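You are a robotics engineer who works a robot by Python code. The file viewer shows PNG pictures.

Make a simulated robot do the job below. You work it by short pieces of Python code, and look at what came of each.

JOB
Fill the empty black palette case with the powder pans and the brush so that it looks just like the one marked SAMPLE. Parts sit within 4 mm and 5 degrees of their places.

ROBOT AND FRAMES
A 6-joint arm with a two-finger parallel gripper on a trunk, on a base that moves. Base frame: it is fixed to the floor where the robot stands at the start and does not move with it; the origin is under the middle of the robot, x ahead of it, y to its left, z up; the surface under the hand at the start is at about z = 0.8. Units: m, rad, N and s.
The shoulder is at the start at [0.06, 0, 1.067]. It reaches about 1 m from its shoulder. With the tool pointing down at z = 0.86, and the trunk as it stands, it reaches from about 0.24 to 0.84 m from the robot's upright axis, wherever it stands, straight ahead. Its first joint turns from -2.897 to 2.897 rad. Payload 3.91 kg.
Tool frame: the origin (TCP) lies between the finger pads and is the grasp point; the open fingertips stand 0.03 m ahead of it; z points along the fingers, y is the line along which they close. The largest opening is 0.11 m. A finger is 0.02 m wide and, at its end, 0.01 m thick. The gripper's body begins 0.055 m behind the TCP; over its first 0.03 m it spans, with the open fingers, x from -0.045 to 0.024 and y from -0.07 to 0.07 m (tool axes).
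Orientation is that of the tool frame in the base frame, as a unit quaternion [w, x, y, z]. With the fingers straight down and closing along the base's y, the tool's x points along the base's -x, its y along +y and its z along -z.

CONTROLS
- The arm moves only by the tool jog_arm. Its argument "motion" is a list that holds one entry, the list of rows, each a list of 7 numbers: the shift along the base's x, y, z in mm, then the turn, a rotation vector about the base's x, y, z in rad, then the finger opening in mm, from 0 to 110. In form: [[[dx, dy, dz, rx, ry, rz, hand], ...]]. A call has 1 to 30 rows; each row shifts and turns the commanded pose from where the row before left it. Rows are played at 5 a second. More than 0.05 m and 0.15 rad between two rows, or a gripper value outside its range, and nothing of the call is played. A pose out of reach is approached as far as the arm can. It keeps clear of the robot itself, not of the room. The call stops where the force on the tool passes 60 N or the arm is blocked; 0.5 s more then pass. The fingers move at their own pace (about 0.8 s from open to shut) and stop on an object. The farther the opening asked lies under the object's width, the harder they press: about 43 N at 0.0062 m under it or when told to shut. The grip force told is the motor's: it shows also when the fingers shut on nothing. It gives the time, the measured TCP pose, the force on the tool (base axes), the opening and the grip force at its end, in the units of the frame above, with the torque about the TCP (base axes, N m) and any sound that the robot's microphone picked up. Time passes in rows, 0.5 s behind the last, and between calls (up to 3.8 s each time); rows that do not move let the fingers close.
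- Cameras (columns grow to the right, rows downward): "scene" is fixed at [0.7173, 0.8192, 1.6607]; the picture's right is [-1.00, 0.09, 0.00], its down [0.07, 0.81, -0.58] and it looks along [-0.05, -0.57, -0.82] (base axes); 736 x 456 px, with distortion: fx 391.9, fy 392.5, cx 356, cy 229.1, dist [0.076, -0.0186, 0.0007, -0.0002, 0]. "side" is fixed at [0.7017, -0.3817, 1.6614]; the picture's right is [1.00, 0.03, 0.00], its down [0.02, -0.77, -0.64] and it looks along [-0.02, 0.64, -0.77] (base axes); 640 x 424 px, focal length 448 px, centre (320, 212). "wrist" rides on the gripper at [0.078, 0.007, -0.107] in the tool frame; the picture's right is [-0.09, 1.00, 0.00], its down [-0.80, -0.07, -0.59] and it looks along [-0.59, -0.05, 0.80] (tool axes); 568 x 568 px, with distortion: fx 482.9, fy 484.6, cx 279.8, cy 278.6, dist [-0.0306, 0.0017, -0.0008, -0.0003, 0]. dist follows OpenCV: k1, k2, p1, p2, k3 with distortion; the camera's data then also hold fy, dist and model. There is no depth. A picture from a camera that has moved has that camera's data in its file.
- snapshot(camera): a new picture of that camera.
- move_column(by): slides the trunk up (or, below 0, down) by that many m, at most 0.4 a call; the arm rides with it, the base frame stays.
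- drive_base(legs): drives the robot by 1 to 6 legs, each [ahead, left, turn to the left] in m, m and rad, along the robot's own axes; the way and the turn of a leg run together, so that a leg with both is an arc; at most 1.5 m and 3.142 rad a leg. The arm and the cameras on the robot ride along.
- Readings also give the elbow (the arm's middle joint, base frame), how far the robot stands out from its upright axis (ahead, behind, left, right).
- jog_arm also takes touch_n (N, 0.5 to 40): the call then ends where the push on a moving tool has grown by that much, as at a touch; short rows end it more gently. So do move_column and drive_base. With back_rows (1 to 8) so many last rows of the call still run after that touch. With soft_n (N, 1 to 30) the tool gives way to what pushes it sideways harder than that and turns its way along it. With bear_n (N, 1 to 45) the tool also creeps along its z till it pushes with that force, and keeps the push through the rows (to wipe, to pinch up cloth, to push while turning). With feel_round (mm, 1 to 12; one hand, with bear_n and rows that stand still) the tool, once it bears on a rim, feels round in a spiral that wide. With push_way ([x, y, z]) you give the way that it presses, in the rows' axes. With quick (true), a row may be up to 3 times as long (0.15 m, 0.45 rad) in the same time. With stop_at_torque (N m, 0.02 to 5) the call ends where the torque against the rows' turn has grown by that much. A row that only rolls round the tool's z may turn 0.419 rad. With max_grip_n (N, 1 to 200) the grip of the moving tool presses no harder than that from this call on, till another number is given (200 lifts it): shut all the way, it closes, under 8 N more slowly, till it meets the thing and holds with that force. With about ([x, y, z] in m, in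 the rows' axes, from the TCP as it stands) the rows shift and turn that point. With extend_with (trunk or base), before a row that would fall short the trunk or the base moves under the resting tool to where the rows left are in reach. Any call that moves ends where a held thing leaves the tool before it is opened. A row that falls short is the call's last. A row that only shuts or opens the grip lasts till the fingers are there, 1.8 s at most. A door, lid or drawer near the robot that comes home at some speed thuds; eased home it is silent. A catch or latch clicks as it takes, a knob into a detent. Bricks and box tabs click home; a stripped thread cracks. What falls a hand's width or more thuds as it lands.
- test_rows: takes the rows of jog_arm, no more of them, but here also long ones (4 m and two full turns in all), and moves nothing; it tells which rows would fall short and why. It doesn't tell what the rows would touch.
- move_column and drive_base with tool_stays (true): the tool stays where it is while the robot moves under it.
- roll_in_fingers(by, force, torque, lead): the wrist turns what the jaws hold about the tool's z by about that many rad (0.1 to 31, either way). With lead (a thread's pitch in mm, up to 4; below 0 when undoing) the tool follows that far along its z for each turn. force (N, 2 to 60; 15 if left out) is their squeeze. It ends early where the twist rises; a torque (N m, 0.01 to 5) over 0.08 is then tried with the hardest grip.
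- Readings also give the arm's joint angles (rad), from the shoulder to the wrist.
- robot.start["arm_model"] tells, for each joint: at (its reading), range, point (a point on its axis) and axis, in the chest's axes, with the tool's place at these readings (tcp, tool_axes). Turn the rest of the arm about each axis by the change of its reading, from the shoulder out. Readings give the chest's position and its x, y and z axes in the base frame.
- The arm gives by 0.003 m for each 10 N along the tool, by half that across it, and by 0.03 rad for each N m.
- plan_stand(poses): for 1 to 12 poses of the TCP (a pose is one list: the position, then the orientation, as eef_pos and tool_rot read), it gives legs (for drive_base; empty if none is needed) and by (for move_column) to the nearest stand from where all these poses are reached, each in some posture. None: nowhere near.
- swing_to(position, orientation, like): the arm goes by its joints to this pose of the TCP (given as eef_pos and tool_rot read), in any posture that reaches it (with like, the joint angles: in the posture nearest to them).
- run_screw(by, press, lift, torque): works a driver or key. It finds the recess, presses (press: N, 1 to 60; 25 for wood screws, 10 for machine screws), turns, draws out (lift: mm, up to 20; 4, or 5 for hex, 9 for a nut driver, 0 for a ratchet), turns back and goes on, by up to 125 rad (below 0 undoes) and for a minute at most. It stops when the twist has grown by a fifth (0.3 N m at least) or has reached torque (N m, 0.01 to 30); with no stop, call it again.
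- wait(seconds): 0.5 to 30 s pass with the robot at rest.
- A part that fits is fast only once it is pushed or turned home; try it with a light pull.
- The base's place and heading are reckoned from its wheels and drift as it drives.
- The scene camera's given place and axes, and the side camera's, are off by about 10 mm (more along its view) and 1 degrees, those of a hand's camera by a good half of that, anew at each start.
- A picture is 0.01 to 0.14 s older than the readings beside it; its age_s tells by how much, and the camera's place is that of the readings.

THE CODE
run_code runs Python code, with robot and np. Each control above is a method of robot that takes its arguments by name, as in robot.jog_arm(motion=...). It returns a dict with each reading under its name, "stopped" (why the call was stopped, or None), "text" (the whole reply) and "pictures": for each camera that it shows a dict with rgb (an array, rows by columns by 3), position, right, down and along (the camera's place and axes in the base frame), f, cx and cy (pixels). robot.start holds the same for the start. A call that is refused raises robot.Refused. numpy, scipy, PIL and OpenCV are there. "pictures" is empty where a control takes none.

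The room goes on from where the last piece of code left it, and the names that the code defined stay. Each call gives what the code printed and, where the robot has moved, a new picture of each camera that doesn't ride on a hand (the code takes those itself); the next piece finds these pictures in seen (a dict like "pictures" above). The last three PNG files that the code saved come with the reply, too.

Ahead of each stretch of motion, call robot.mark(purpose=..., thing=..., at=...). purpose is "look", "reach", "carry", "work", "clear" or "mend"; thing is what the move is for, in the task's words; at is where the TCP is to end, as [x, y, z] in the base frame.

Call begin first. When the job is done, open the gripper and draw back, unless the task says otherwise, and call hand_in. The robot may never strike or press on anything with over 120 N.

Request:
begin()

```text
The code runs in /workdir/runs/start0.
time: 0.0
eef_pos: [0.6003, -0.2069, 1.0445]
tool_rot: [0.0, 0.0, 1.0, 0.0]
ft_force: [0.5, -1.2, 0.5]
ft_torque: [-0.03, 0.02, -0.01]
grip_width: 0.1099
gripper_force: 0.0
joint angles: [0.255, 0.735, 0.0, 1.18, 0.0, 1.227, -0.255]
elbow: [0.3019, -0.0616, 1.4204]
trunk travel left (down, up): [-0.482, 0.058]
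robot x, y, heading: [-0.0011, -0.0029, 0.004]
stands out: [0.664, 0.28, 0.28, 0.28]
chest position: [0.0021, -0.0007, 1.0674]
chest axes: [[1.0, 0.0, -0.0014], [0.0, 1.0, 0.0006], [0.0014, -0.0006, 1.0]]
at 0 s; pictures: scene, side
```

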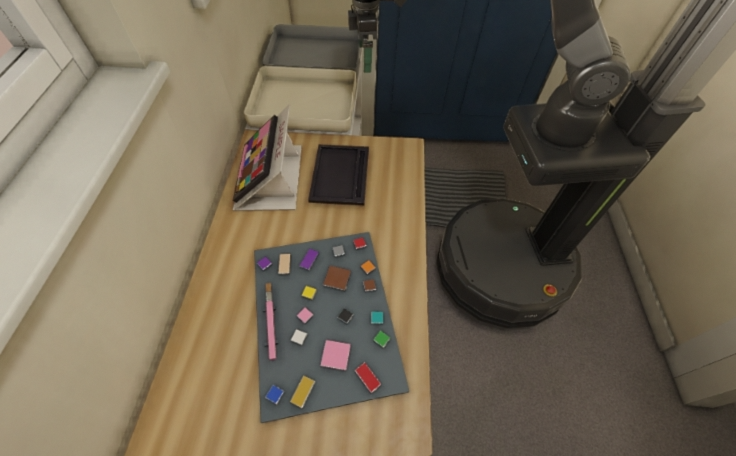

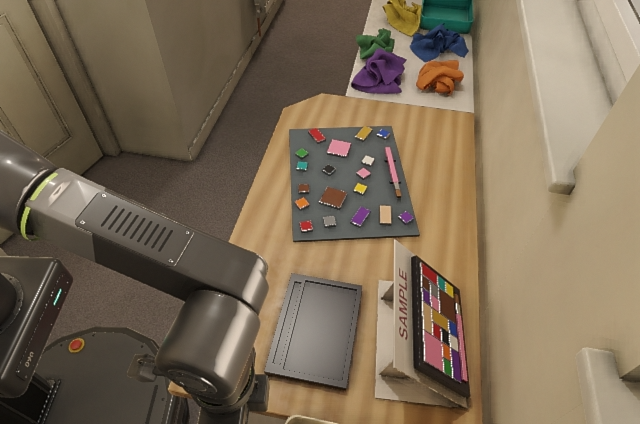

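```python
import cv2, json
from PIL import Image
print(robot.start.keys())
for k,v in robot.start.items():
    if k not in ('pictures',): print(k, v)
P={}
for c in ['scene','side','wrist']:
    r=robot.snapshot(camera=c)
    p=r['pictures'][c]
    P[c]=p
    print(c,{k:v for k,v in p.items() if k!='rgb'})
Image.fromarray(P['wrist']['rgb']).save('w0.png')
im=Image.fromarray(P['side']['rgb']).crop((250,230,490,424)).resize((1200,970),Image.BICUBIC); im.save('side_c.png')
im=Image.fromarray(P['scene']['rgb']).crop((220,90,430,430)).resize((840,1360),Image.BICUBIC); im.save('scene_c.png')
```

```text
dict_keys(['stopped', 'text', 'time', 'eef_pos', 'tool_rot', 'ft_force', 'ft_torque', 'grip_width', 'gripper_force', 'joint angles', 'elbow', 'trunk travel left (down, up)', 'robot x, y, heading', 'stands out', 'chest position', 'chest axes', 'pictures', 'arm_model'])
stopped None
text time: 0.0
eef_pos: [0.6003, -0.2069, 1.0445]
tool_rot: [0.0, 0.0, 1.0, 0.0]
ft_force: [0.5, -1.2, 0.5]
ft_torque: [-0.03, 0.02, -0.01]
grip_width: 0.1099
gripper_force: 0.0
joint angles: [0.255, 0.735, 0.0, 1.18, 0.0, 1.227, -0.255]
elbow: [0.3019, -0.0616, 1.4204]
trunk travel left (down, up): [-0.482, 0.058]
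robot x, y, heading: [-0.0011, -0.0029, 0.004]
stands out: [0.664, 0.28, 0.28, 0.28]
chest position: [0.0021, -0.0007, 1.0674]
chest axes: [[1.0, 0.0, -0.0014], [0.0, 1.0, 0.0006], [0.0014, -0.0006, 1.0]]
time 0.0
eef_pos [0.6003, -0.2069, 1.0445]
tool_rot [0.0, 0.0, 1.0, 0.0]
ft_force [0.5, -1.2, 0.5]
ft_torque [-0.03, 0.02, -0.01]
grip_width 0.1099
gripper_force 0.0
joint angles [0.255, 0.735, 0.0, 1.18, 0.0, 1.227, -0.255]
elbow [0.3019, -0.0616, 1.4204]
trunk travel left (down, up) [-0.482, 0.058]
robot x, y, heading [-0.0011, -0.0029, 0.004]
stands out [0.664, 0.28, 0.28, 0.28]
chest position [0.0021, -0.0007, 1.0674]
chest axes [[1.0, 0.0, -0.0014], [0.0, 1.0, 0.0006], [0.0014, -0.0006, 1.0]]
arm_model {'at': [0.25482, 0.73513, 0.0, 1.17984, 0.0, 1.22609, -0.25482], 'range': [[-2.86234, 2.86234], [-1.46608, 2.05949], [0.0, 0.0], [0.03491, 2.6529], [-2.86234, 2.86234], [-2.00713, 2.00713], [-3.00197, 3.00197]], 'point': [[0.0587, 0.0005, -0.1798], [0.0585, 0.0006, 0.0002], [0.1421, -0.0211, 0.096], [0.3012, -0.0625, 0.3531], [0.3899, -0.0857, 0.2673], [0.5966, -0.2068, 0.185], [0.5967, -0.2068, 0.115]], 'axis': [[0.0014, -0.0006, -1.0], [0.2521, 0.9677, -0.0002], [0.0, 0.0, 0.0], [0.2521, 0.9677, -0.0002], [0.9114, -0.2375, -0.336], [0.2521, 0.9677, -0.0002], [0.0018, -0.0006, -1.0]], 'slides': [False, False, False, False, False, False, False], 'tcp': [0.597, -0.2069, -0.02], 'tool_axes': [[-1.0, 0.0, -0.0018], [0.0, 1.0, -0.0006], [0.0018, -0.0006, -1.0]]}
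scene {'position': array([0.7173, 0.8192, 1.6607]), 'right': array([-0.9961,  0.088 ,  0.    ]), 'down': array([ 0.072 ,  0.8149, -0.5751]), 'along': array([-0.0506, -0.5729, -0.8181]), 'f': 391.9, 'cx': 356.0, 'cy': 229.1, 'fy': 392.5, 'dist': array([ 0.076 , -0.0186,  0.0007, -0.0002,  0.    ]), 'model': 'radial', 'age_s': 0.026}
side {'position': array([ 0.7017, -0.3817,  1.6614]), 'right': array([0.9996, 0.0266, 0.    ]), 'down': array([ 0.0206, -0.772 , -0.6353]), 'along': array([-0.0169,  0.6351, -0.7722]), 'f': 447.6, 'cx': 320.0, 'cy': 212.0, 'age_s': 0.052}
wrist {'position': array([ 0.5219, -0.2024,  1.1525]), 'right': array([8.91e-02, 9.96e-01, 8.00e-04]), 'down': array([ 0.8023, -0.0722,  0.5926]), 'along': array([ 0.5903, -0.0521, -0.8055]), 'f': 482.9, 'cx': 279.8, 'cy': 278.6, 'fy': 484.6, 'dist': array([-0.0306,  0.0017, -0.0008, -0.0003,  0.    ]), 'model': 'radial', 'age_s': 0.032}
at 0 s; pictures: w0.png, side_c.png, scene_c.png
```

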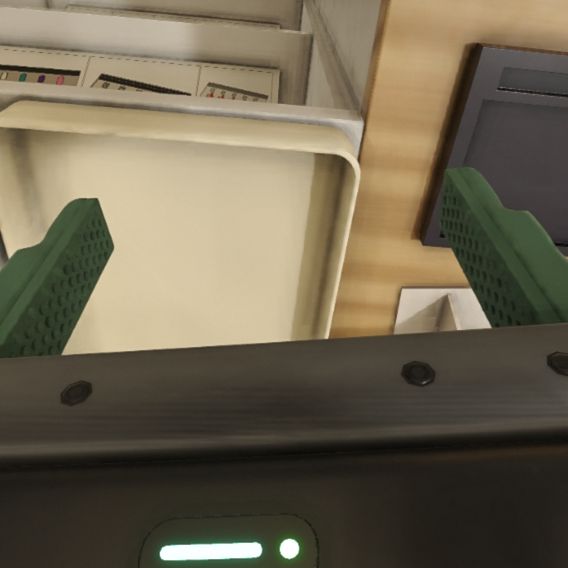

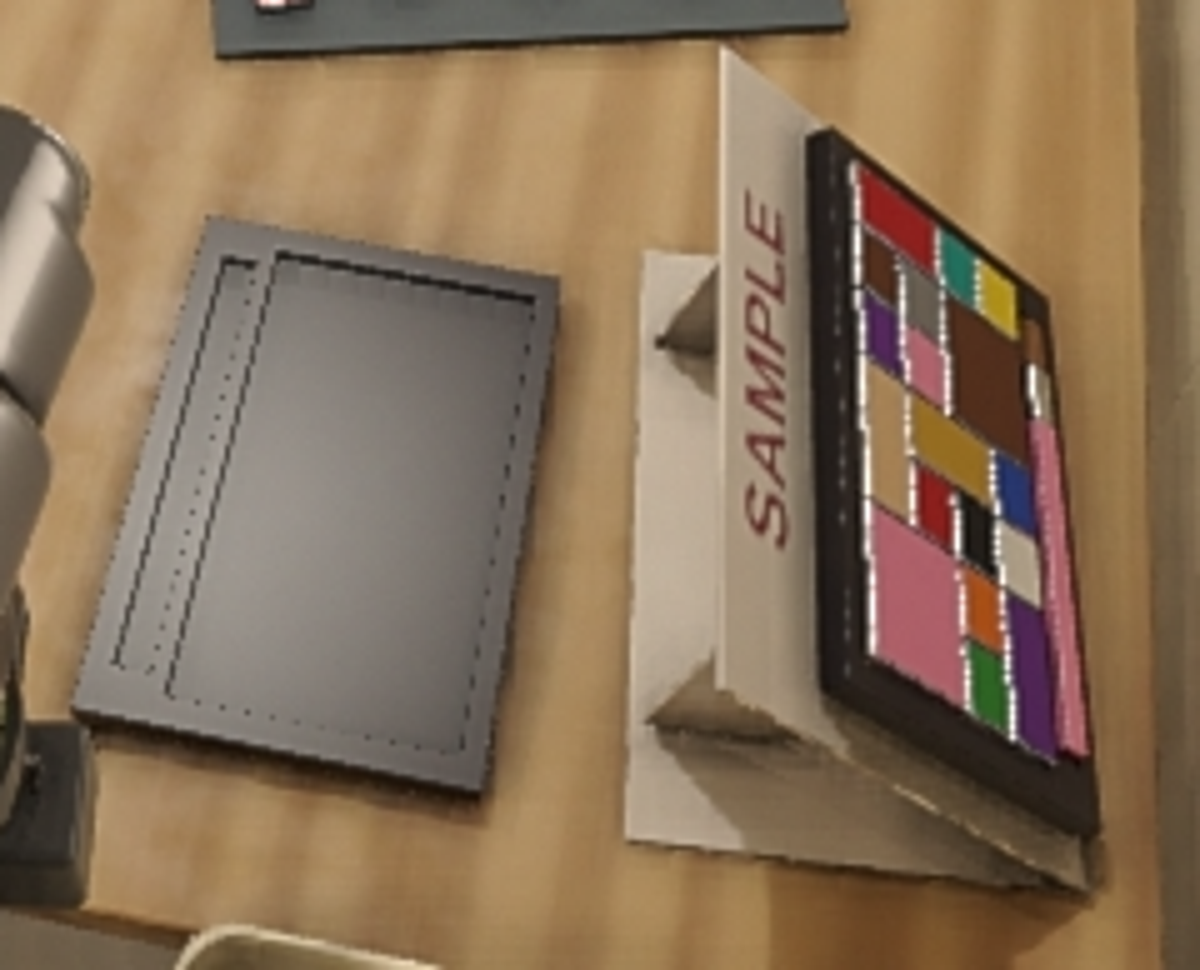

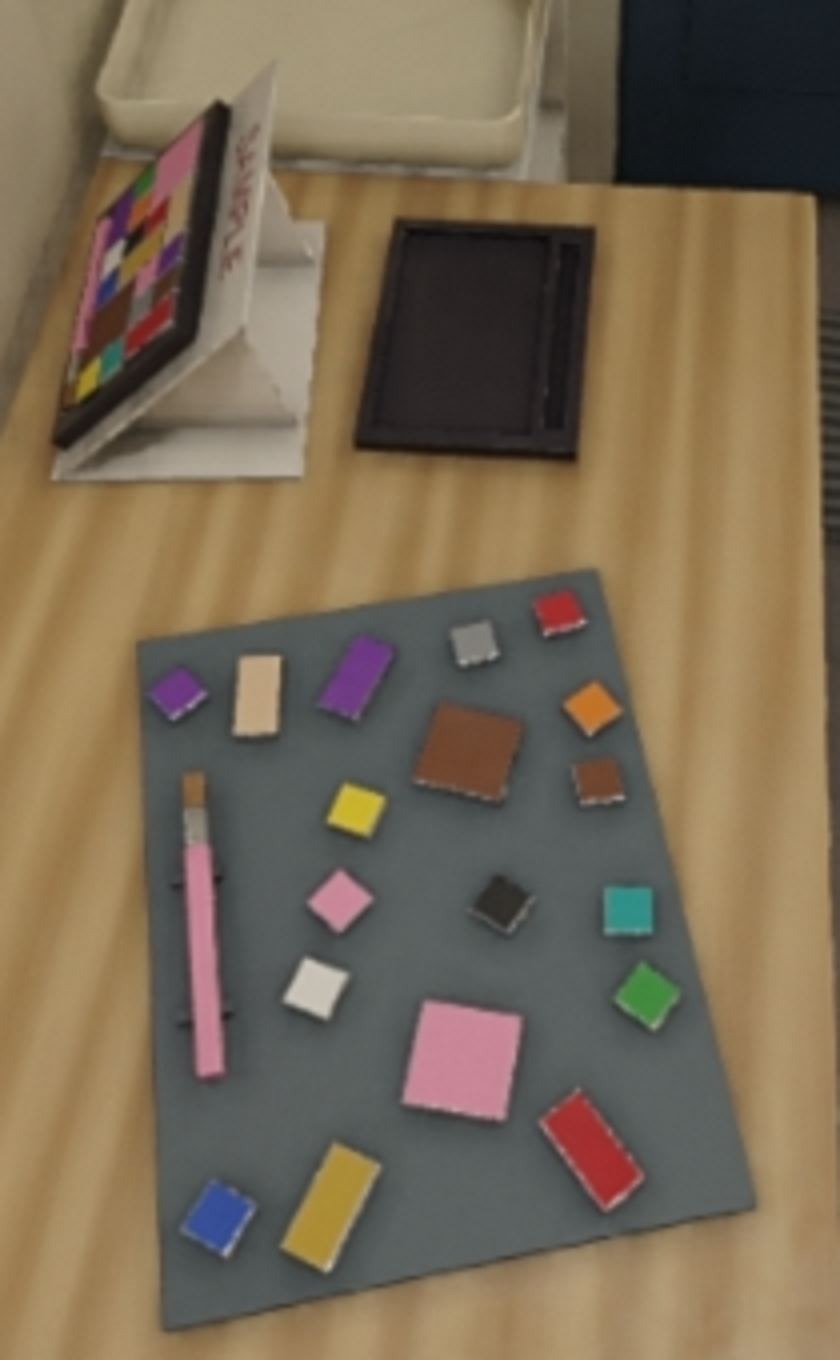

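```python
from scipy.spatial.transform import Rotation as Rot
def cam(p):
    R=np.array([p['right'],p['down'],p['along']],float)
    U,_,Vt=np.linalg.svd(R); R=U@Vt
    K=np.array([[p['f'],0,p['cx']],[0,p.get('fy',p['f']),p['cy']],[0,0,1.]])
    d=np.array(p.get('dist',np.zeros(5)),float)
    return dict(R=R,t=np.array(p['position'],float),K=K,d=d,rgb=p['rgb'])
def proj(c,X):
    X=np.asarray(X,float); sh=X.shape[:-1]
    Y=(X.reshape(-1,3)-c['t'])@c['R'].T
    x=Y[:,0]/Y[:,2]; y=Y[:,1]/Y[:,2]; k1,k2,p1,p2,k3=c['d']
    r2=x*x+y*y; s=1+k1*r2+k2*r2*r2+k3*r2**3
    xd=x*s+2*p1*x*y+p2*(r2+2*x*x); yd=y*s+p1*(r2+2*y*y)+2*p2*x*y
    K=c['K']
    return np.stack([K[0,0]*xd+K[0,2],K[1,1]*yd+K[1,2]],-1).reshape(sh+(2,))
def ray(c,uv):
    uv=np.asarray(uv,float).reshape(-1,1,2)
    n=cv2.undistortPoints(uv,c['K'],c['d']).reshape(-1,2)
    v=np.c_[n,np.ones(len(n))]@c['R']
    return v/np.linalg.norm(v,axis=1)[:,None]
def onz(c,uv,z):
    v=ray(c,uv); s=(z-c['t'][2])/v[:,2]
    return c['t']+v*s[:,None]
def tri(cs,uvs):
    A=np.zeros((3,3));b=np.zeros(3)
    for c,uv in zip(cs,uvs):
        v=ray(c,uv)[0]; M=np.eye(3)-np.outer(v,v); A+=M; b+=M@c['t']
    X=np.linalg.solve(A,b)
    return X,[np.round(proj(c,X)-uv,2) for c,uv in zip(cs,uvs)]
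def ortho(c,x0,x1,y0,y1,z,res,img=None):
    # picture: right=+x, up=+y
    xs=np.arange(x0,x1,res); ys=np.arange(y1,y0,-res)
    X,Y=np.meshgrid(xs,ys); uv=proj(c,np.stack([X,Y,np.full_like(X,z)],-1)).astype(np.float32)
    return cv2.remap(c['rgb'] if img is None else img,uv[...,0],uv[...,1],cv2.INTER_CUBIC)
def avgsnap(name,n=6):
    ims=[]
    for i in range(n):
        p=robot.snapshot(camera=name)['pictures'][name]; ims.append(p['rgb'].astype(float))
    p=dict(p); p['rgb']=np.clip(np.mean(ims,0)+.5,0,255).astype(np.uint8); p['sd']=np.std(ims,0).mean()
    return p
ps=avgsnap('scene'); pd=avgsnap('side'); print(ps['sd'],pd['sd'])
CS=cam(ps); CD=cam(pd)
# mat corners
sc=[(220+597/4,90+570/4),(220+137/4,90+642/4),(220+165/4,90+1330/4),(220+756/4,90+1207/4)]
sd=[(293,241),(419,236),(393,126),(289,129)]
for a,b in zip(sc,sd): print(tri([CS,CD],[np.array(a)-.5,np.array(b)-.5]))
sc=[(220+397/4,90+218/4),(220+596/4,90+227/4),(220+578/4,90+452/4),(220+355/4,90+440/4)]
sd=[(250+483/5,230+790/5),(250+75/5,230+708/5),(250+208/5,230+215/5),(250+560/5,230+277/5)]
for a,b in zip(sc,sd): print(tri([CS,CD],[np.array(a)-.5,np.array(b)-.5]))
a=ortho(CS,0.5,1.05,-0.2,0.6,0.805,0.0007); b=ortho(CD,0.5,1.05,-0.2,0.6,0.805,0.0007)
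Image.fromarray(np.hstack([a,b])).save('o.png')
```

```text
0.6628608013284487 0.6691136444718647
(array([0.62612656, 0.23277944, 0.80617355]), [array([ 2.04, -0.25]), array([2.31, 0.19])])
(array([0.92570535, 0.26042268, 0.8012535 ]), [array([2.36, 0.13]), array([ 2.48, -0.3 ])])
(array([0.88935886, 0.66113693, 0.80276777]), [array([ 0.62, -0.04]), array([ 0.4 , -0.05])])
(array([0.58795618, 0.63307675, 0.80710708]), [array([ 2.56, -0.3 ]), array([1.79, 0.24])])
(array([ 0.74718913, -0.1045785 ,  0.81402209]), [array([ 1.44, -0.03]), array([2.41, 0.04])])
(array([ 0.59399402, -0.07949222,  0.81667685]), [array([ 1.69, -0.27]), array([2.79, 0.22])])
(array([0.62961052, 0.13943173, 0.81555097]), [array([ 1.95, -0.24]), array([2.46, 0.19])])
(array([0.7834501 , 0.11420307, 0.81334449]), [array([ 1.85, -0.01]), array([ 2.36, -0.04])])
at 0 s; pictures: o.png
```

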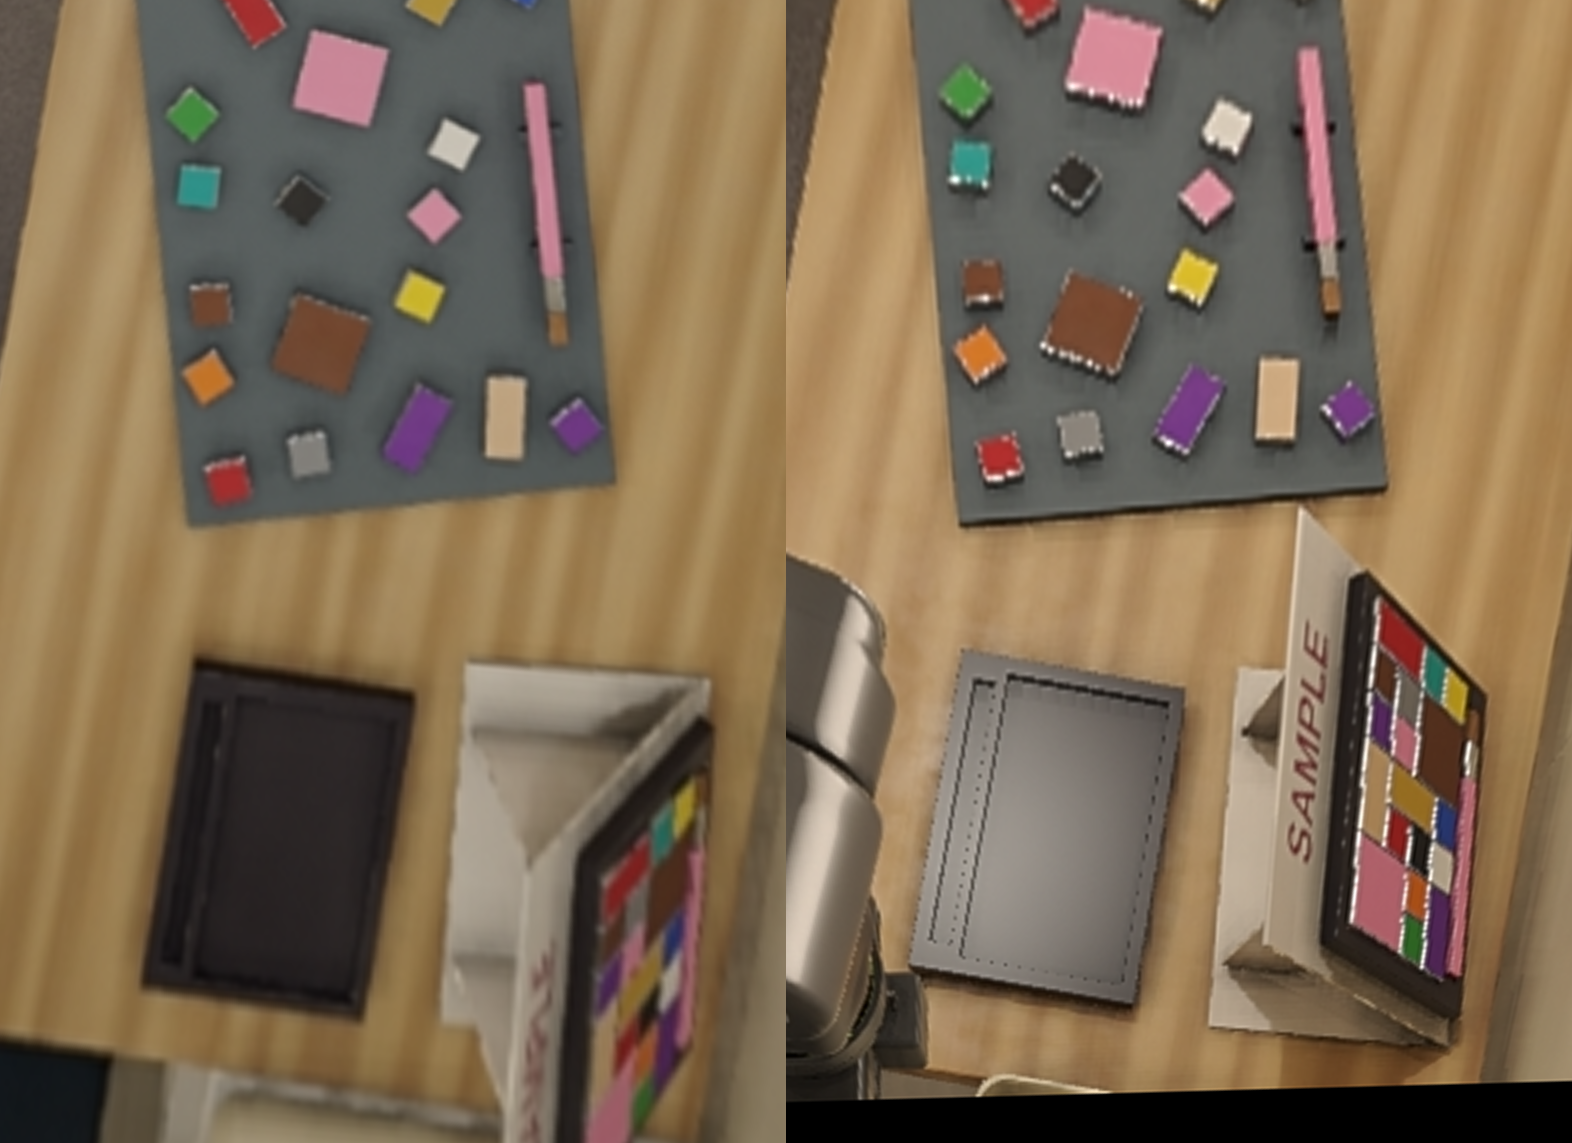

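```python
def S(x,y): return np.array([220+x/4-.5,90+y/4-.5])
def D(x,y): return np.array([250+x/5-.5,230+y/5-.5])
pairs={'card top +y':(S(245,330),D(722,47)),'card top -y':(S(275,62),D(720,688)),
'base +y near':(S(303,476),D(645,252)),'base -y near':(S(325,222),D(626,838)),
'pal top +y':(S(180,355),D(833,127)),'pal top -y':(S(218,102),D(848,708)),'pal bot +y':(S(55,440),D(1048,297))}
for k,(a,b) in pairs.items(): print(k,tri([CS,CD],[a,b]))
print('floor corner',onz(CD,[(190,160),(103,155),(283,3)],0))
print('table edge',onz(CS,[(424,140),(430,450),(245,133)],0.8), onz(CD,[(283,108),(324,93),(230,240)],0.8))
src=np.float32([D(857,165),D(1018,285),D(1058,768),D(872,655)])
# brush at the bottom; SAMPLE text upright => +y end on the right
dst=np.float32([(800,100),(800,500),(100,500),(100,100)])
H=cv2.getPerspectiveTransform(src,dst)
a=cv2.warpPerspective(CD['rgb'],H,(900,680),flags=cv2.INTER_CUBIC)
src=np.float32([S(167,335),S(72,405),S(112,200),S(215,112)])
H=cv2.getPerspectiveTransform(src,dst)
b=cv2.warpPerspective(CS['rgb'],H,(900,680),flags=cv2.INTER_CUBIC)
Image.fromarray(np.vstack([a,b])).save('sample.png')
def qz(yaw):
    q=(Rot.from_euler('z',yaw)*Rot.from_quat([0,1,0,0])).as_quat(); return [q[3],q[0],q[1],q[2]]
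poses=[[x,y,z]+qz(0) for x,y,z in [(0.87,0.62,0.835),(0.87,0.62,0.92),(0.9,0.31,0.835),(0.89,0.45,0.92),(0.73,-0.09,0.835),(0.73,-0.09,0.92),(0.62,0.03,0.84),(0.63,0.26,0.84)]]
print(robot.plan_stand(poses=poses))
```

```text
card top +y (array([0.83722301, 0.13774432, 0.95243185]), [array([1.99, 0.13]), array([ 2.46, -0.19])])
card top -y (array([ 0.81872929, -0.11567509,  0.95265399]), [array([2.43, 0.19]), array([ 4.24, -0.12])])
base +y near (array([0.82160314, 0.13429999, 0.80240439]), [array([1.57, 0.03]), array([ 1.95, -0.08])])
base -y near (array([ 0.80224248, -0.1167252 ,  0.80260672]), [array([1.97, 0.05]), array([ 3.31, -0.01])])
pal top +y (array([0.88392945, 0.12394049, 0.91911996]), [array([1.71, 0.17]), array([ 2.14, -0.22])])
pal top -y (array([ 0.86384904, -0.11080212,  0.92501376]), [array([2.09, 0.25]), array([ 3.58, -0.16])])
pal bot +y (array([0.98812049, 0.10495791, 0.82257269]), [array([1.27, 0.17]), array([ 1.6, -0.2])])
floor corner [[-3.48089281e-02  1.32395232e+00  2.22044605e-16]
 [-5.09846686e-01  1.34974061e+00 -2.22044605e-16]
 [ 3.20443823e-01  3.08839541e+00  0.00000000e+00]]
table edge [[ 0.41871803 -0.1083652   0.8       ]
 [ 0.56946078  0.73646637  0.8       ]
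 [ 0.98528889 -0.18941654  0.8       ]] [[0.55784625 0.73845346 0.8       ]
 [0.68251746 0.81840245 0.8       ]
 [0.47190586 0.23512974 0.8       ]]
{'stopped': None, 'text': 'legs: [[0.225, 0.375, 0.0]]\nby: 0.0', 'legs': [[0.225, 0.375, 0.0]], 'by': 0.0, 'pictures': {}}
at 0 s; pictures: scene, side, sample.png
```

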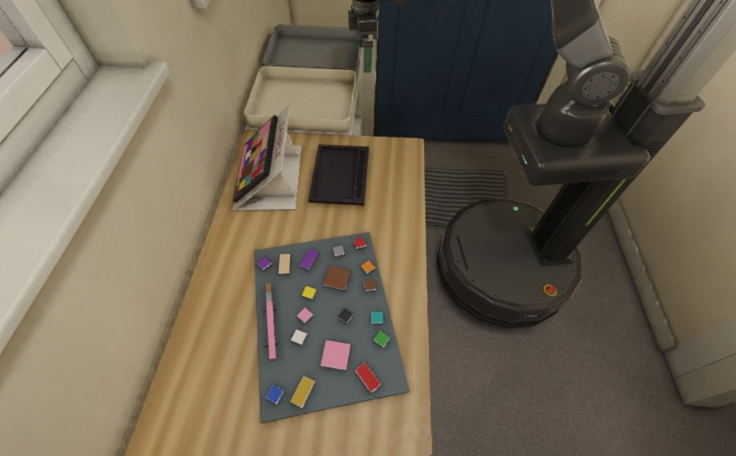

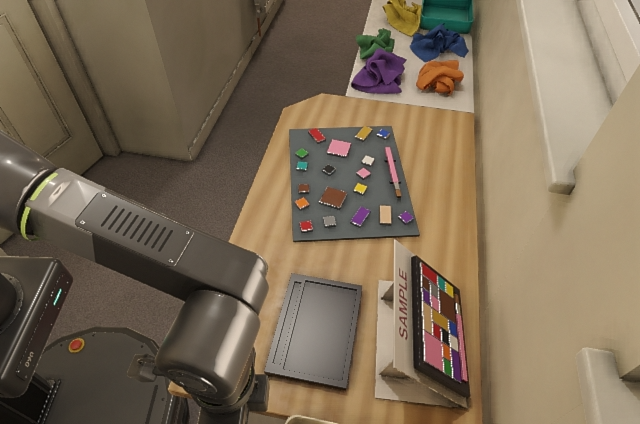

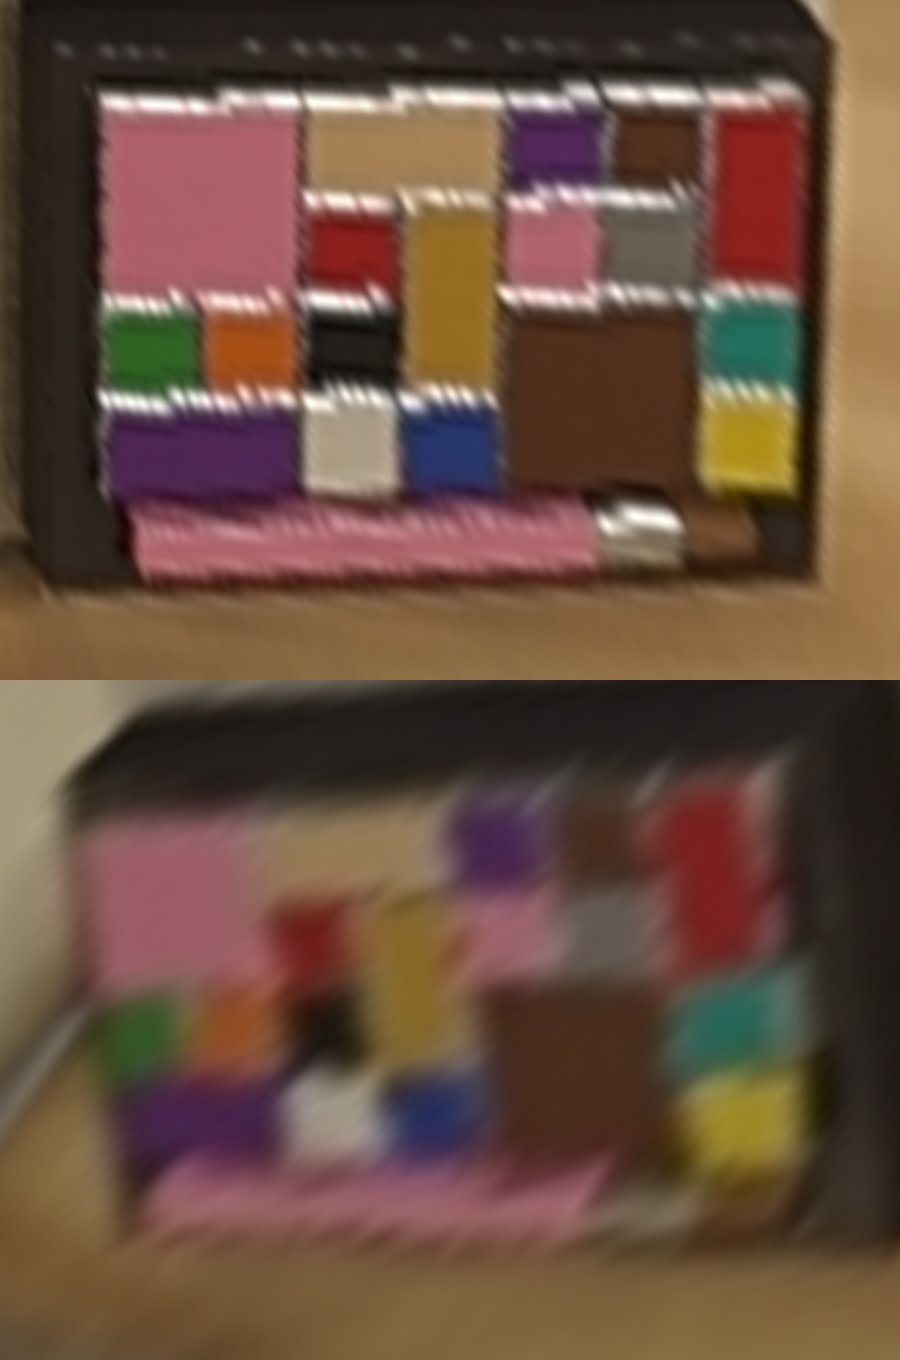

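```python
robot.mark(purpose="reach",thing="powder pans",at=[0.60,-0.207,1.0445])
r=robot.drive_base(legs=[[0.16,0.33,0.0]],tool_stays=True)
print(r['text'])
```

```text
time: 7.8
eef_pos: [0.6061, -0.1993, 1.0437]
tool_rot: [0.0, 0.0, 1.0, 0.001]
ft_force: [-0.6, -0.2, -0.5]
ft_torque: [0.01, 0.02, 0.02]
grip_width: 0.1099
gripper_force: 0.1
joint angles: [0.857, 0.913, 0.0, 0.852, -0.002, 1.377, -0.857]
elbow: [0.4267, 0.1036, 1.3673]
trunk travel left (down, up): [-0.482, 0.058]
robot x, y, heading: [0.166, 0.3396, -0.002]
stands out: [0.541, 0.28, 0.28, 0.608]
chest position: [0.1659, 0.3369, 1.0678]
chest axes: [[1.0, 0.0006, -0.0011], [-0.0006, 1.0, 0.0015], [0.0011, -0.0015, 1.0]]
at 8 s; pictures: scene, side
```

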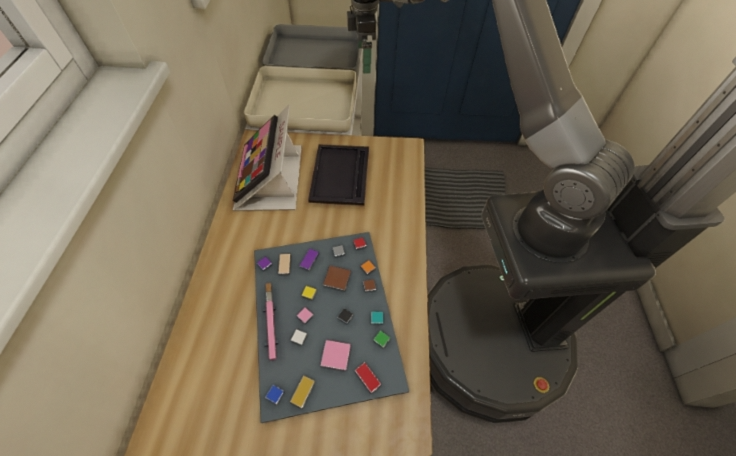

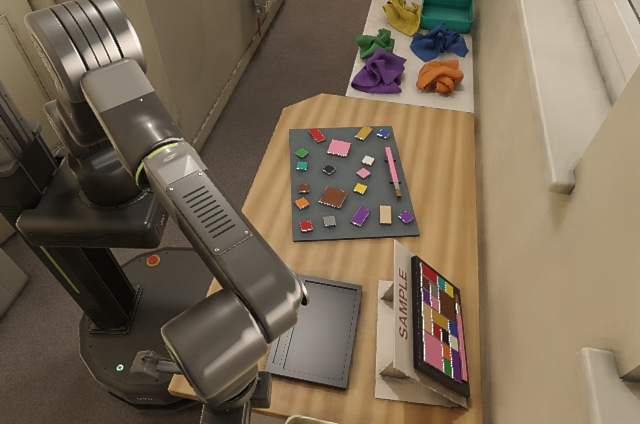

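```python
import pickle
ST={'r':r,'hand':110.0}
LOG=[]
def toolR(r=None):
    r=r or ST['r']; w,x,y,z=r['tool_rot']; return Rot.from_quat([x,y,z,w])
def Ryaw(yaw): return Rot.from_euler('z',yaw)*Rot.from_quat([0,1,0,0])
def curyaw(r=None):
    M=toolR(r).as_matrix(); return np.arctan2(-M[0,1],M[1,1])
def pos(): return np.array(ST['r']['eef_pos'],float)
def brief(r):
    print('t',r['time'],'pos',r['eef_pos'],'yaw %.2f'%np.degrees(curyaw(r)),'rot',r['tool_rot'],'F',r['ft_force'],'T',r['ft_torque'],'w',r['grip_width'],'gf',r['gripper_force'],'stop',r['stopped'])
    ex=[l for l in r['text'].split('\n') if not l.startswith(('time','eef_pos','tool_rot','ft_','grip','joint','elbow','trunk','robot x','stands','chest'))]
    if ex: print('   ',ex)
def rows_to(p0,R0,p1,R1,h0,h1,step=0.04,astep=0.13,nmin=1):
    d=np.asarray(p1)-p0; rv=(R1*R0.inv()).as_rotvec()
    n=int(max(nmin,np.ceil(np.linalg.norm(d)/step),np.ceil(np.linalg.norm(rv)/astep)))
    return [list(d/n*1000)+list(rv/n)+[float(h1)] for i in range(n)]
def jog(rows,quiet=False,**kw):
    rows=[[float(v) for v in row] for row in rows]
    r=robot.jog_arm(motion=[rows],**kw); ST['r']=r; ST['hand']=rows[-1][6]
    if not quiet: brief(r)
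    return r
def goto(p,yaw,hand=None,step=0.04,**kw):
    h=ST['hand'] if hand is None else hand
    return jog(rows_to(pos(),toolR(),p,Ryaw(yaw),h,h,step),**kw)
W=[]
def wsnap(n=3,save=None,scale=2):
    ims=[]
    for i in range(n):
        r=robot.snapshot(camera='wrist'); p=r['pictures']['wrist']; ims.append(p['rgb'].astype(float))
    p=dict(p); p['rgb']=np.clip(np.mean(ims,0)+.5,0,255).astype(np.uint8)
    if 'eef_pos' in r: ST['r']=r
    p['eef']=pos(); p['q']=ST['r']['tool_rot']; p['w']=ST['r']['grip_width']
    W.append(p)
    if save: Image.fromarray(p['rgb'][:380]).resize((568*scale,380*scale),Image.BICUBIC).save(save)
    return len(W)-1
print(robot.snapshot(camera='wrist').keys())
wsnap(save='w0.png')
robot.mark(purpose="reach",thing="powder pans",at=[0.635,0.02,0.96])
goto([0.635,0.02,0.96],np.radians(-9))
wsnap(save='w1.png')
print({k:v for k,v in W[-1].items() if k!='rgb'})
```

```text
dict_keys(['stopped', 'text', 'taken', 'pictures'])
t 10.1 pos [0.6341, 0.0215, 0.962] yaw -9.06 rot [-0.002, 0.079, 0.997, 0.001] F [0.3, -0.5, 0.4] T [0.01, -0.04, 0.0] w 0.1099 gf 0.0 stop None
{'position': array([0.5589, 0.0403, 1.0704]), 'right': array([2.425e-01, 9.701e-01, 9.000e-04]), 'down': array([ 0.7824, -0.1962,  0.5911]), 'along': array([ 0.5736, -0.1425, -0.8066]), 'f': 482.9, 'cx': 279.8, 'cy': 278.6, 'fy': 484.6, 'dist': array([-0.0306,  0.0017, -0.0008, -0.0003,  0.    ]), 'model': 'radial', 'age_s': 0.052, 'eef': array([0.6341, 0.0215, 0.962 ]), 'q': [-0.002, 0.079, 0.997, 0.001], 'w': 0.1099}
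at 10 s; pictures: scene, side, w0.png, w1.png
```

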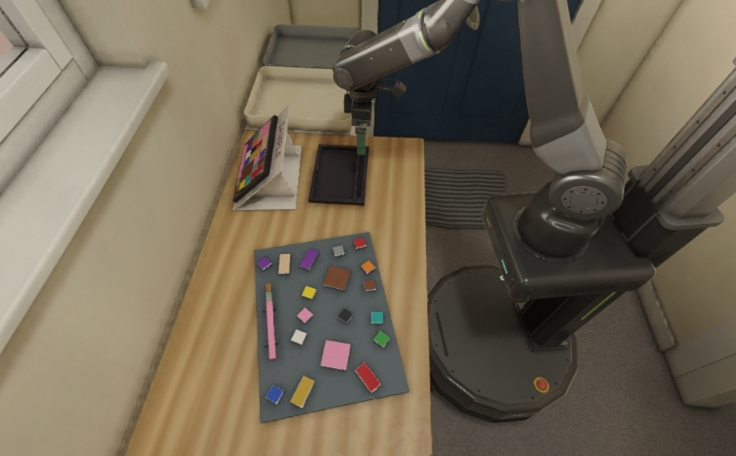

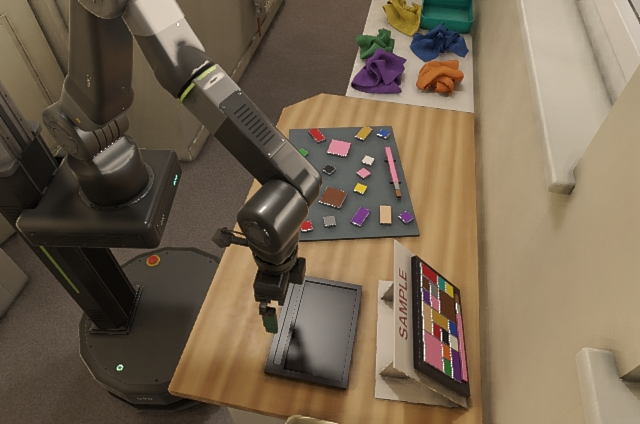

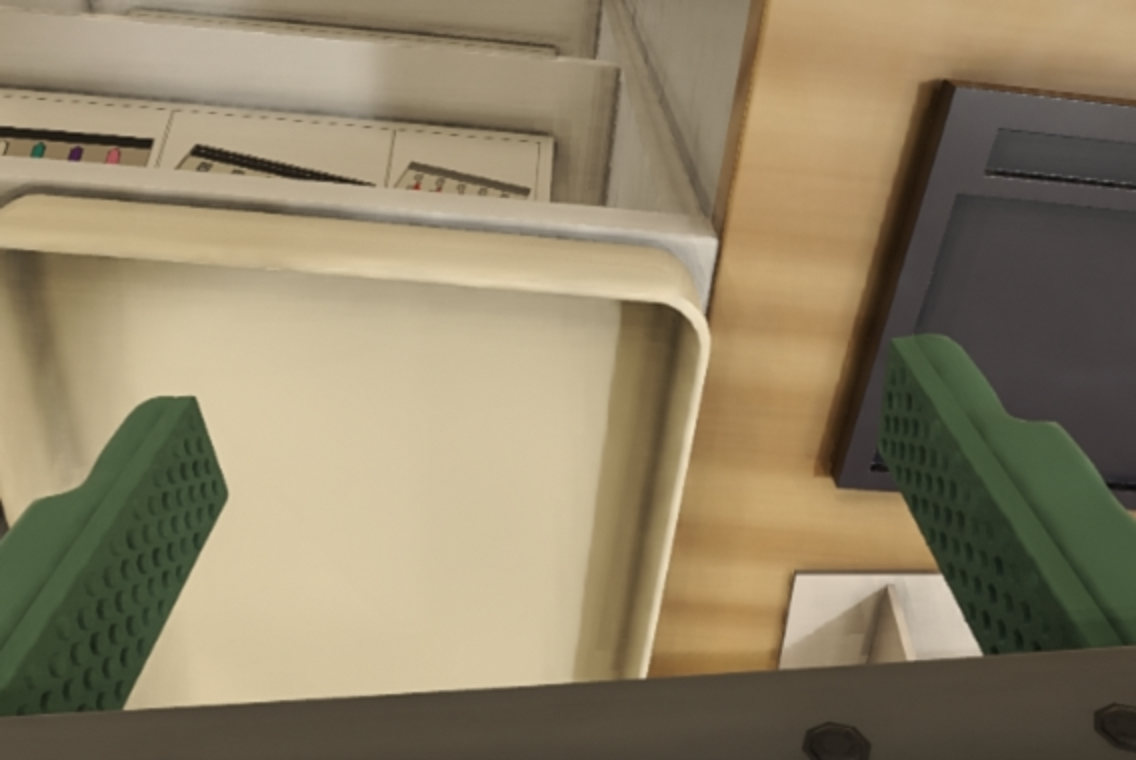

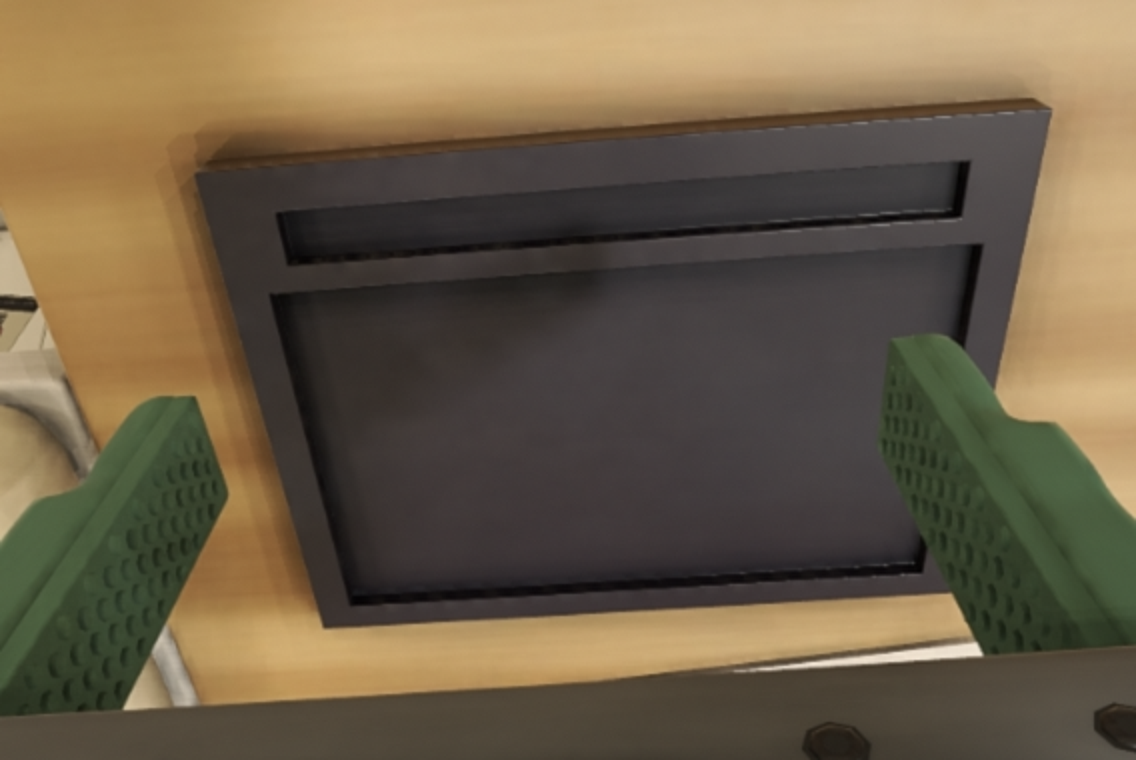

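```python
def U(x,y,s=2): return np.array([(x+.5)/s-.5,(y+.5)/s-.5])
c0,c1=cam(W[0]),cam(W[1])
for a,b in [((955,86),(196,172)),((836,487),(324,628)),((998,128),(276,212)),((957,194),(270,294)),((985,174),(288,265))]:
    print(tri([c0,c1],[U(*a),U(*b)]))
def crop(i,x0,y0,x1,y1,s,gain=1.0):
    a=W[i]['rgb'][y0:y1,x0:x1].astype(float)
    a=255*np.clip(a/255*gain,0,1)**(0.7 if gain>1 else 1)
    return cv2.resize(a.astype(np.uint8),None,fx=s,fy=s,interpolation=cv2.INTER_CUBIC)
A=np.hstack([crop(1,90,70,170,160,8,1.6),crop(1,450,40,530,130,8,1.6)])
B=np.hstack([crop(1,140,250,220,320,8,1.6),crop(1,410,240,490,310,8,1.6)])
Image.fromarray(np.vstack([A,B])).save('a.png')
```

```text
(array([ 0.60038702, -0.067855  ,  0.80923826]), [array([-0.1 ,  0.76]), array([-0.28, -0.91])])
(array([ 0.75371753, -0.09468874,  0.80873646]), [array([0.13, 0.78]), array([-0.27, -0.9 ])])
(array([ 0.61484808, -0.05156282,  0.80959503]), [array([-0.13,  1.12]), array([-0.39, -1.35])])
(array([ 0.63549438, -0.06231222,  0.80984705]), [array([-0.05,  0.82]), array([-0.29, -0.97])])
(array([ 0.6290694 , -0.05389667,  0.81051552]), [array([-0.05,  0.59]), array([-0.2, -0.7])])
at 10 s; pictures: a.png
```

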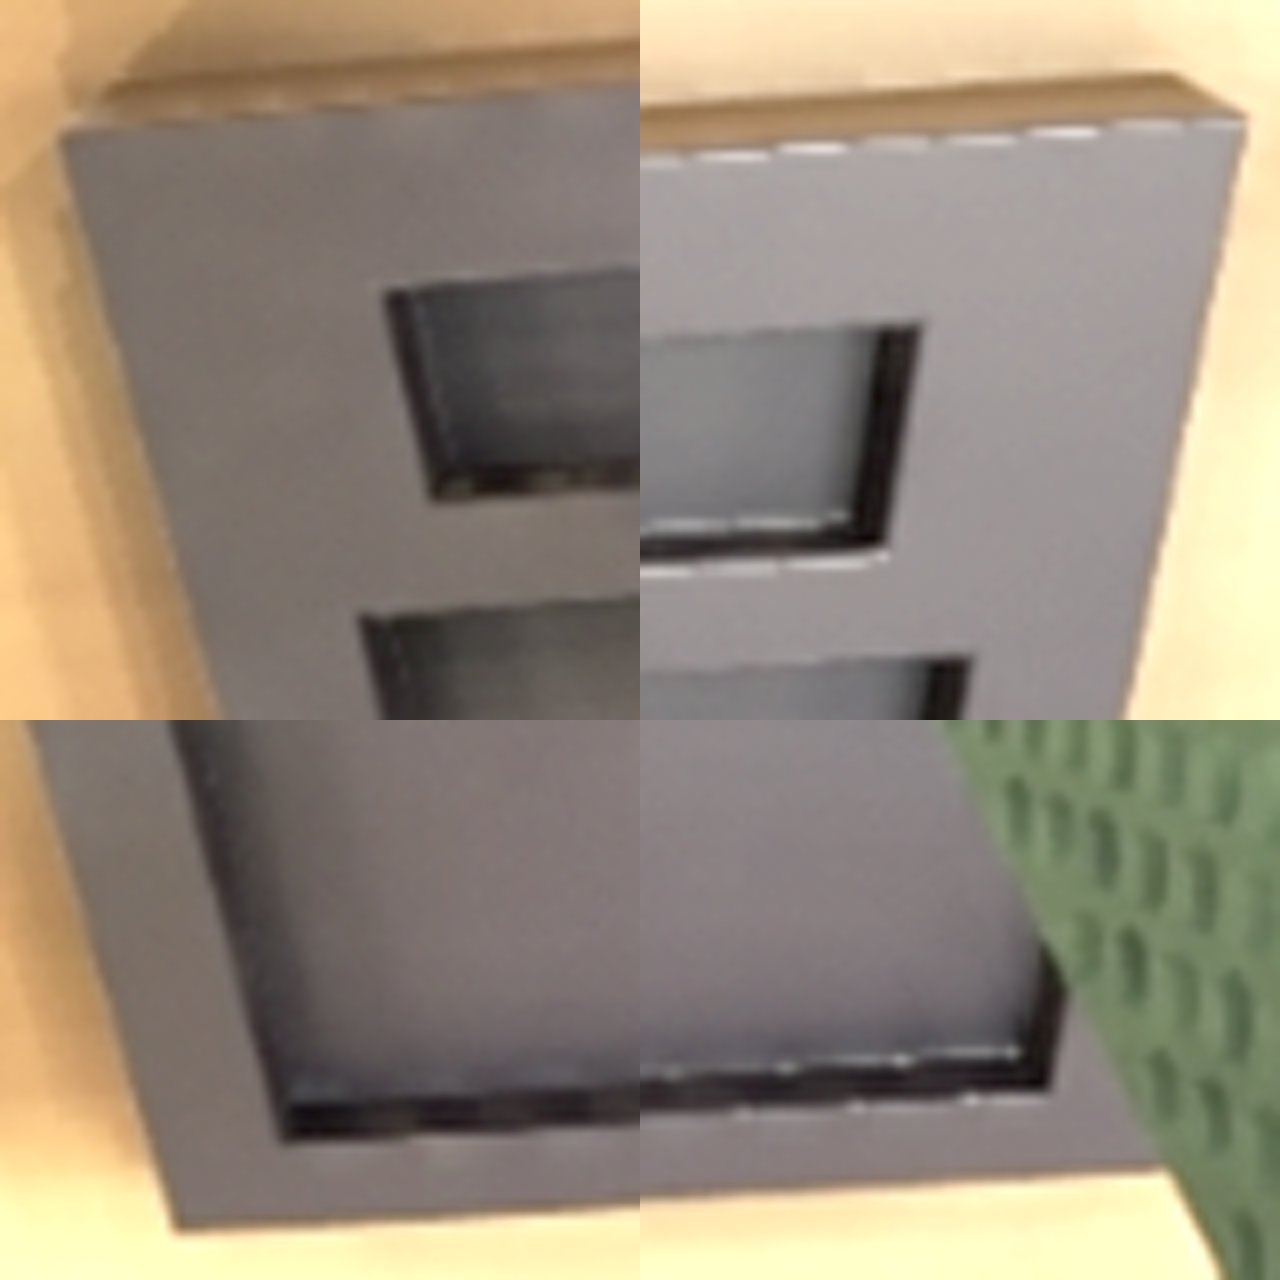

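```python
def Q(X,Y):
    ox,oy,bx,by=(90,70,0,0) if (X<640 and Y<720) else (450,40,640,0) if Y<720 else (140,250,0,720) if X<640 else (410,240,640,720)
    return np.array([ox+(X-bx+.5)/8-.5, oy+(Y-by+.5)/8-.5])
pts={'oNL':Q(60,133),'oNR':Q(1249,117),'oFL':Q(175,1233),'sNL':Q(381,290),'sNR':Q(925,321),'sFL':Q(430,503),'sFR':Q(886,552),
'rNL':Q(357,616),'rNR':Q(975,654),'rFL':Q(280,1143),'rFR':Q(1051,1091)}
X={k:onz(c1,v,0.810)[0] for k,v in pts.items()}
for k,v in X.items(): print(k,np.round(v,4))
def dd(a,b): v=X[b]-X[a]; print(a,b,round(np.linalg.norm(v)*1000,1),round(np.degrees(np.arctan2(v[1],v[0])),2))
for a,b in [('oNL','oNR'),('oNL','oFL'),('sNL','sNR'),('sNL','sFL'),('sNR','sFR'),('rNL','rNR'),('rFL','rFR'),('rNL','rFL'),('rNR','rFR')]: dd(a,b)
for z in [0.807,0.805,0.804,0.803,0.802,0.798,0.797]:
    print(z,proj(c1,np.r_[X['rFR'][:2],z]),Q(1019,1052),proj(c1,np.r_[X['oNR'][:2],z]),Q(1172,72))
# camera in the tool frame
def cam_in_tool(p):
    w,x,y,z=p['q']; Rt=Rot.from_quat([x,y,z,w]).as_matrix(); c=cam(p)
    return Rt.T@(c['t']-p['eef']), c['R']@Rt
for p in W: print(cam_in_tool(p))
t,Rc=cam_in_tool(W[1]); ct=dict(c1); ct['t']=t; ct['R']=Rc
for P_ in [(0.01,-0.055,0.03),(-0.01,-0.055,0.03),(0.01,0.055,0.03),(-0.01,0.055,0.03)]: print(P_,proj(ct,np.array(P_))*2+.5)
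A=np.hstack([crop(1,50,185,130,275,8),crop(1,420,155,500,245,8)])
Image.fromarray(A).save('a.png')
```

```text
oNL [ 0.6008 -0.0681  0.81  ]
oNR [0.6386 0.1486 0.81  ]
oFL [ 0.7535 -0.0944  0.81  ]
sNL [ 0.6154 -0.0518  0.81  ]
sNR [0.6465 0.1284 0.81  ]
sFL [ 0.6296 -0.0544  0.81  ]
sFR [0.6611 0.1258 0.81  ]
rNL [ 0.6358 -0.0626  0.81  ]
rNR [0.6696 0.1317 0.81  ]
rFL [ 0.7462 -0.0816  0.81  ]
rFR [0.78   0.1122 0.81  ]
oNL oNR 219.9 80.11
oNL oFL 154.9 -9.78
sNL sNR 182.9 80.22
sNL sFL 14.4 -10.35
sNR sFR 14.8 -10.27
rNL rNR 197.1 80.15
rFL rFR 196.7 80.08
rNL rFL 112.0 -9.76
rNR rFR 112.2 -10.0
0.807 [459.61537409 283.28497044] [456.9375 281.0625] [523.25242427  52.91326557] [516.0625  48.5625]
0.805 [458.74436413 281.53793937] [456.9375 281.0625] [521.65533135  52.0778973 ] [516.0625  48.5625]
0.804 [458.31193821 280.67073004] [456.9375 281.0625] [520.86452088  51.66436617] [516.0625  48.5625]
0.803 [457.88154611 279.80768533] [456.9375 281.0625] [520.07880199  51.25356748] [516.0625  48.5625]
0.802 [457.45317384 278.94877593] [456.9375 281.0625] [519.29812612  50.8454745 ] [516.0625  48.5625]
0.798 [455.75960746 275.55391474] [456.9375 281.0625] [516.22490343  49.23963685] [516.0625  48.5625]
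0.797 [455.34112872 274.71525165] [456.9375 281.0625] [515.46873568  48.84468324] [516.0625  48.5625]
(array([ 0.0785    ,  0.00761758, -0.10878498]), array([[-8.74936155e-02,  9.96164640e-01,  9.36691776e-04],
       [-8.02680609e-01, -6.99428881e-02, -5.92293704e-01],
       [-5.89956530e-01, -5.25737820e-02,  8.05721596e-01]]))
(array([ 0.07767096,  0.00690397, -0.10806756]), array([[-8.66879293e-02,  9.96235459e-01,  3.37751978e-04],
       [-8.01075096e-01, -6.95043949e-02, -5.94514785e-01],
       [-5.92253234e-01, -5.18078203e-02,  8.04084608e-01]]))
(0.01, -0.055, 0.03) [212.52912875 410.15066718]
(-0.01, -0.055, 0.03) [246.97804983 513.70978047]
(0.01, 0.055, 0.03) [908.06613962 355.02692533]
(-0.01, 0.055, 0.03) [893.17818402 466.17847583]
at 10 s; pictures: a.png
```

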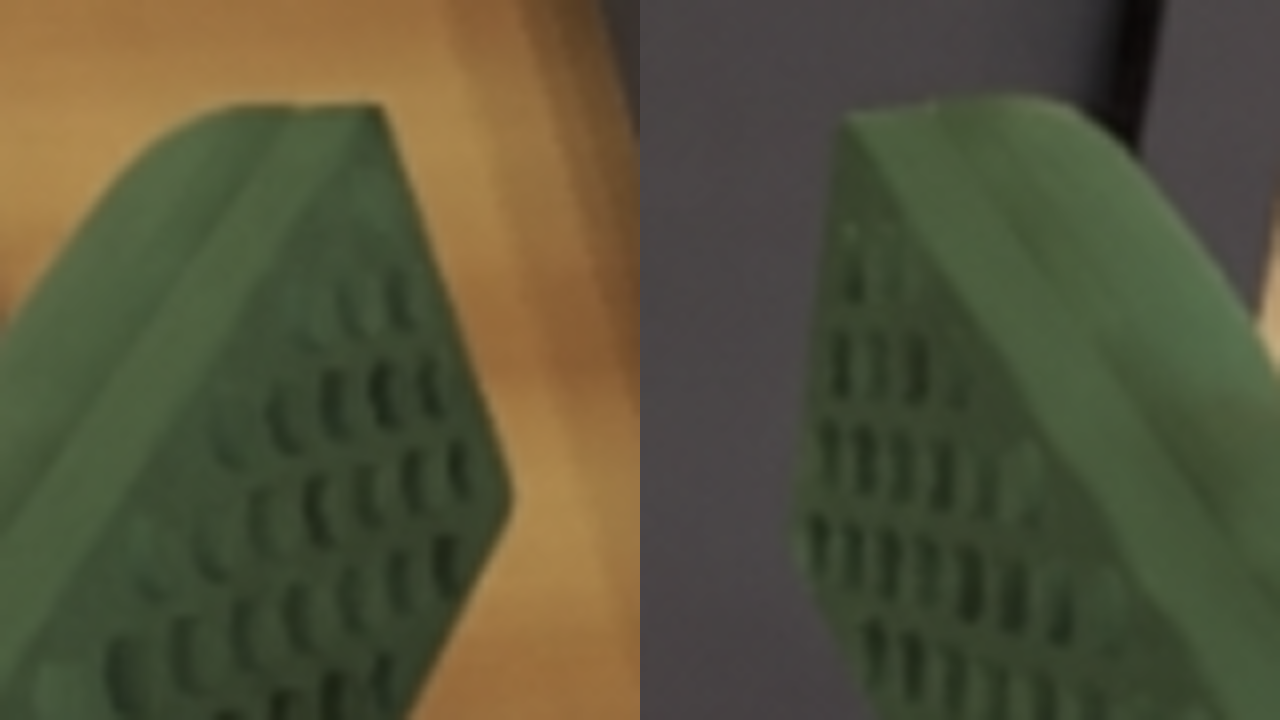

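```python
robot.mark(purpose="reach",thing="big pink powder pan",at=[0.73,0.54,0.90])
goto([0.675,0.29,0.96],np.radians(-9))
wsnap(save='w1.png')
print(cam_in_tool(W[-1])[0])
r_=robot.snapshot(camera='wrist'); print(r_['text'],r_['taken'])
```

```text
t 12.6 pos [0.6732, 0.2892, 0.9591] yaw -9.18 rot [0.002, 0.08, 0.997, -0.002] F [-0.3, 0.7, -0.5] T [-0.03, 0.02, 0.03] w 0.1099 gf 0.1 stop None
[ 0.0772943   0.00751046 -0.1071621 ]
taken
at 13 s; pictures: scene, side, w1.png
```

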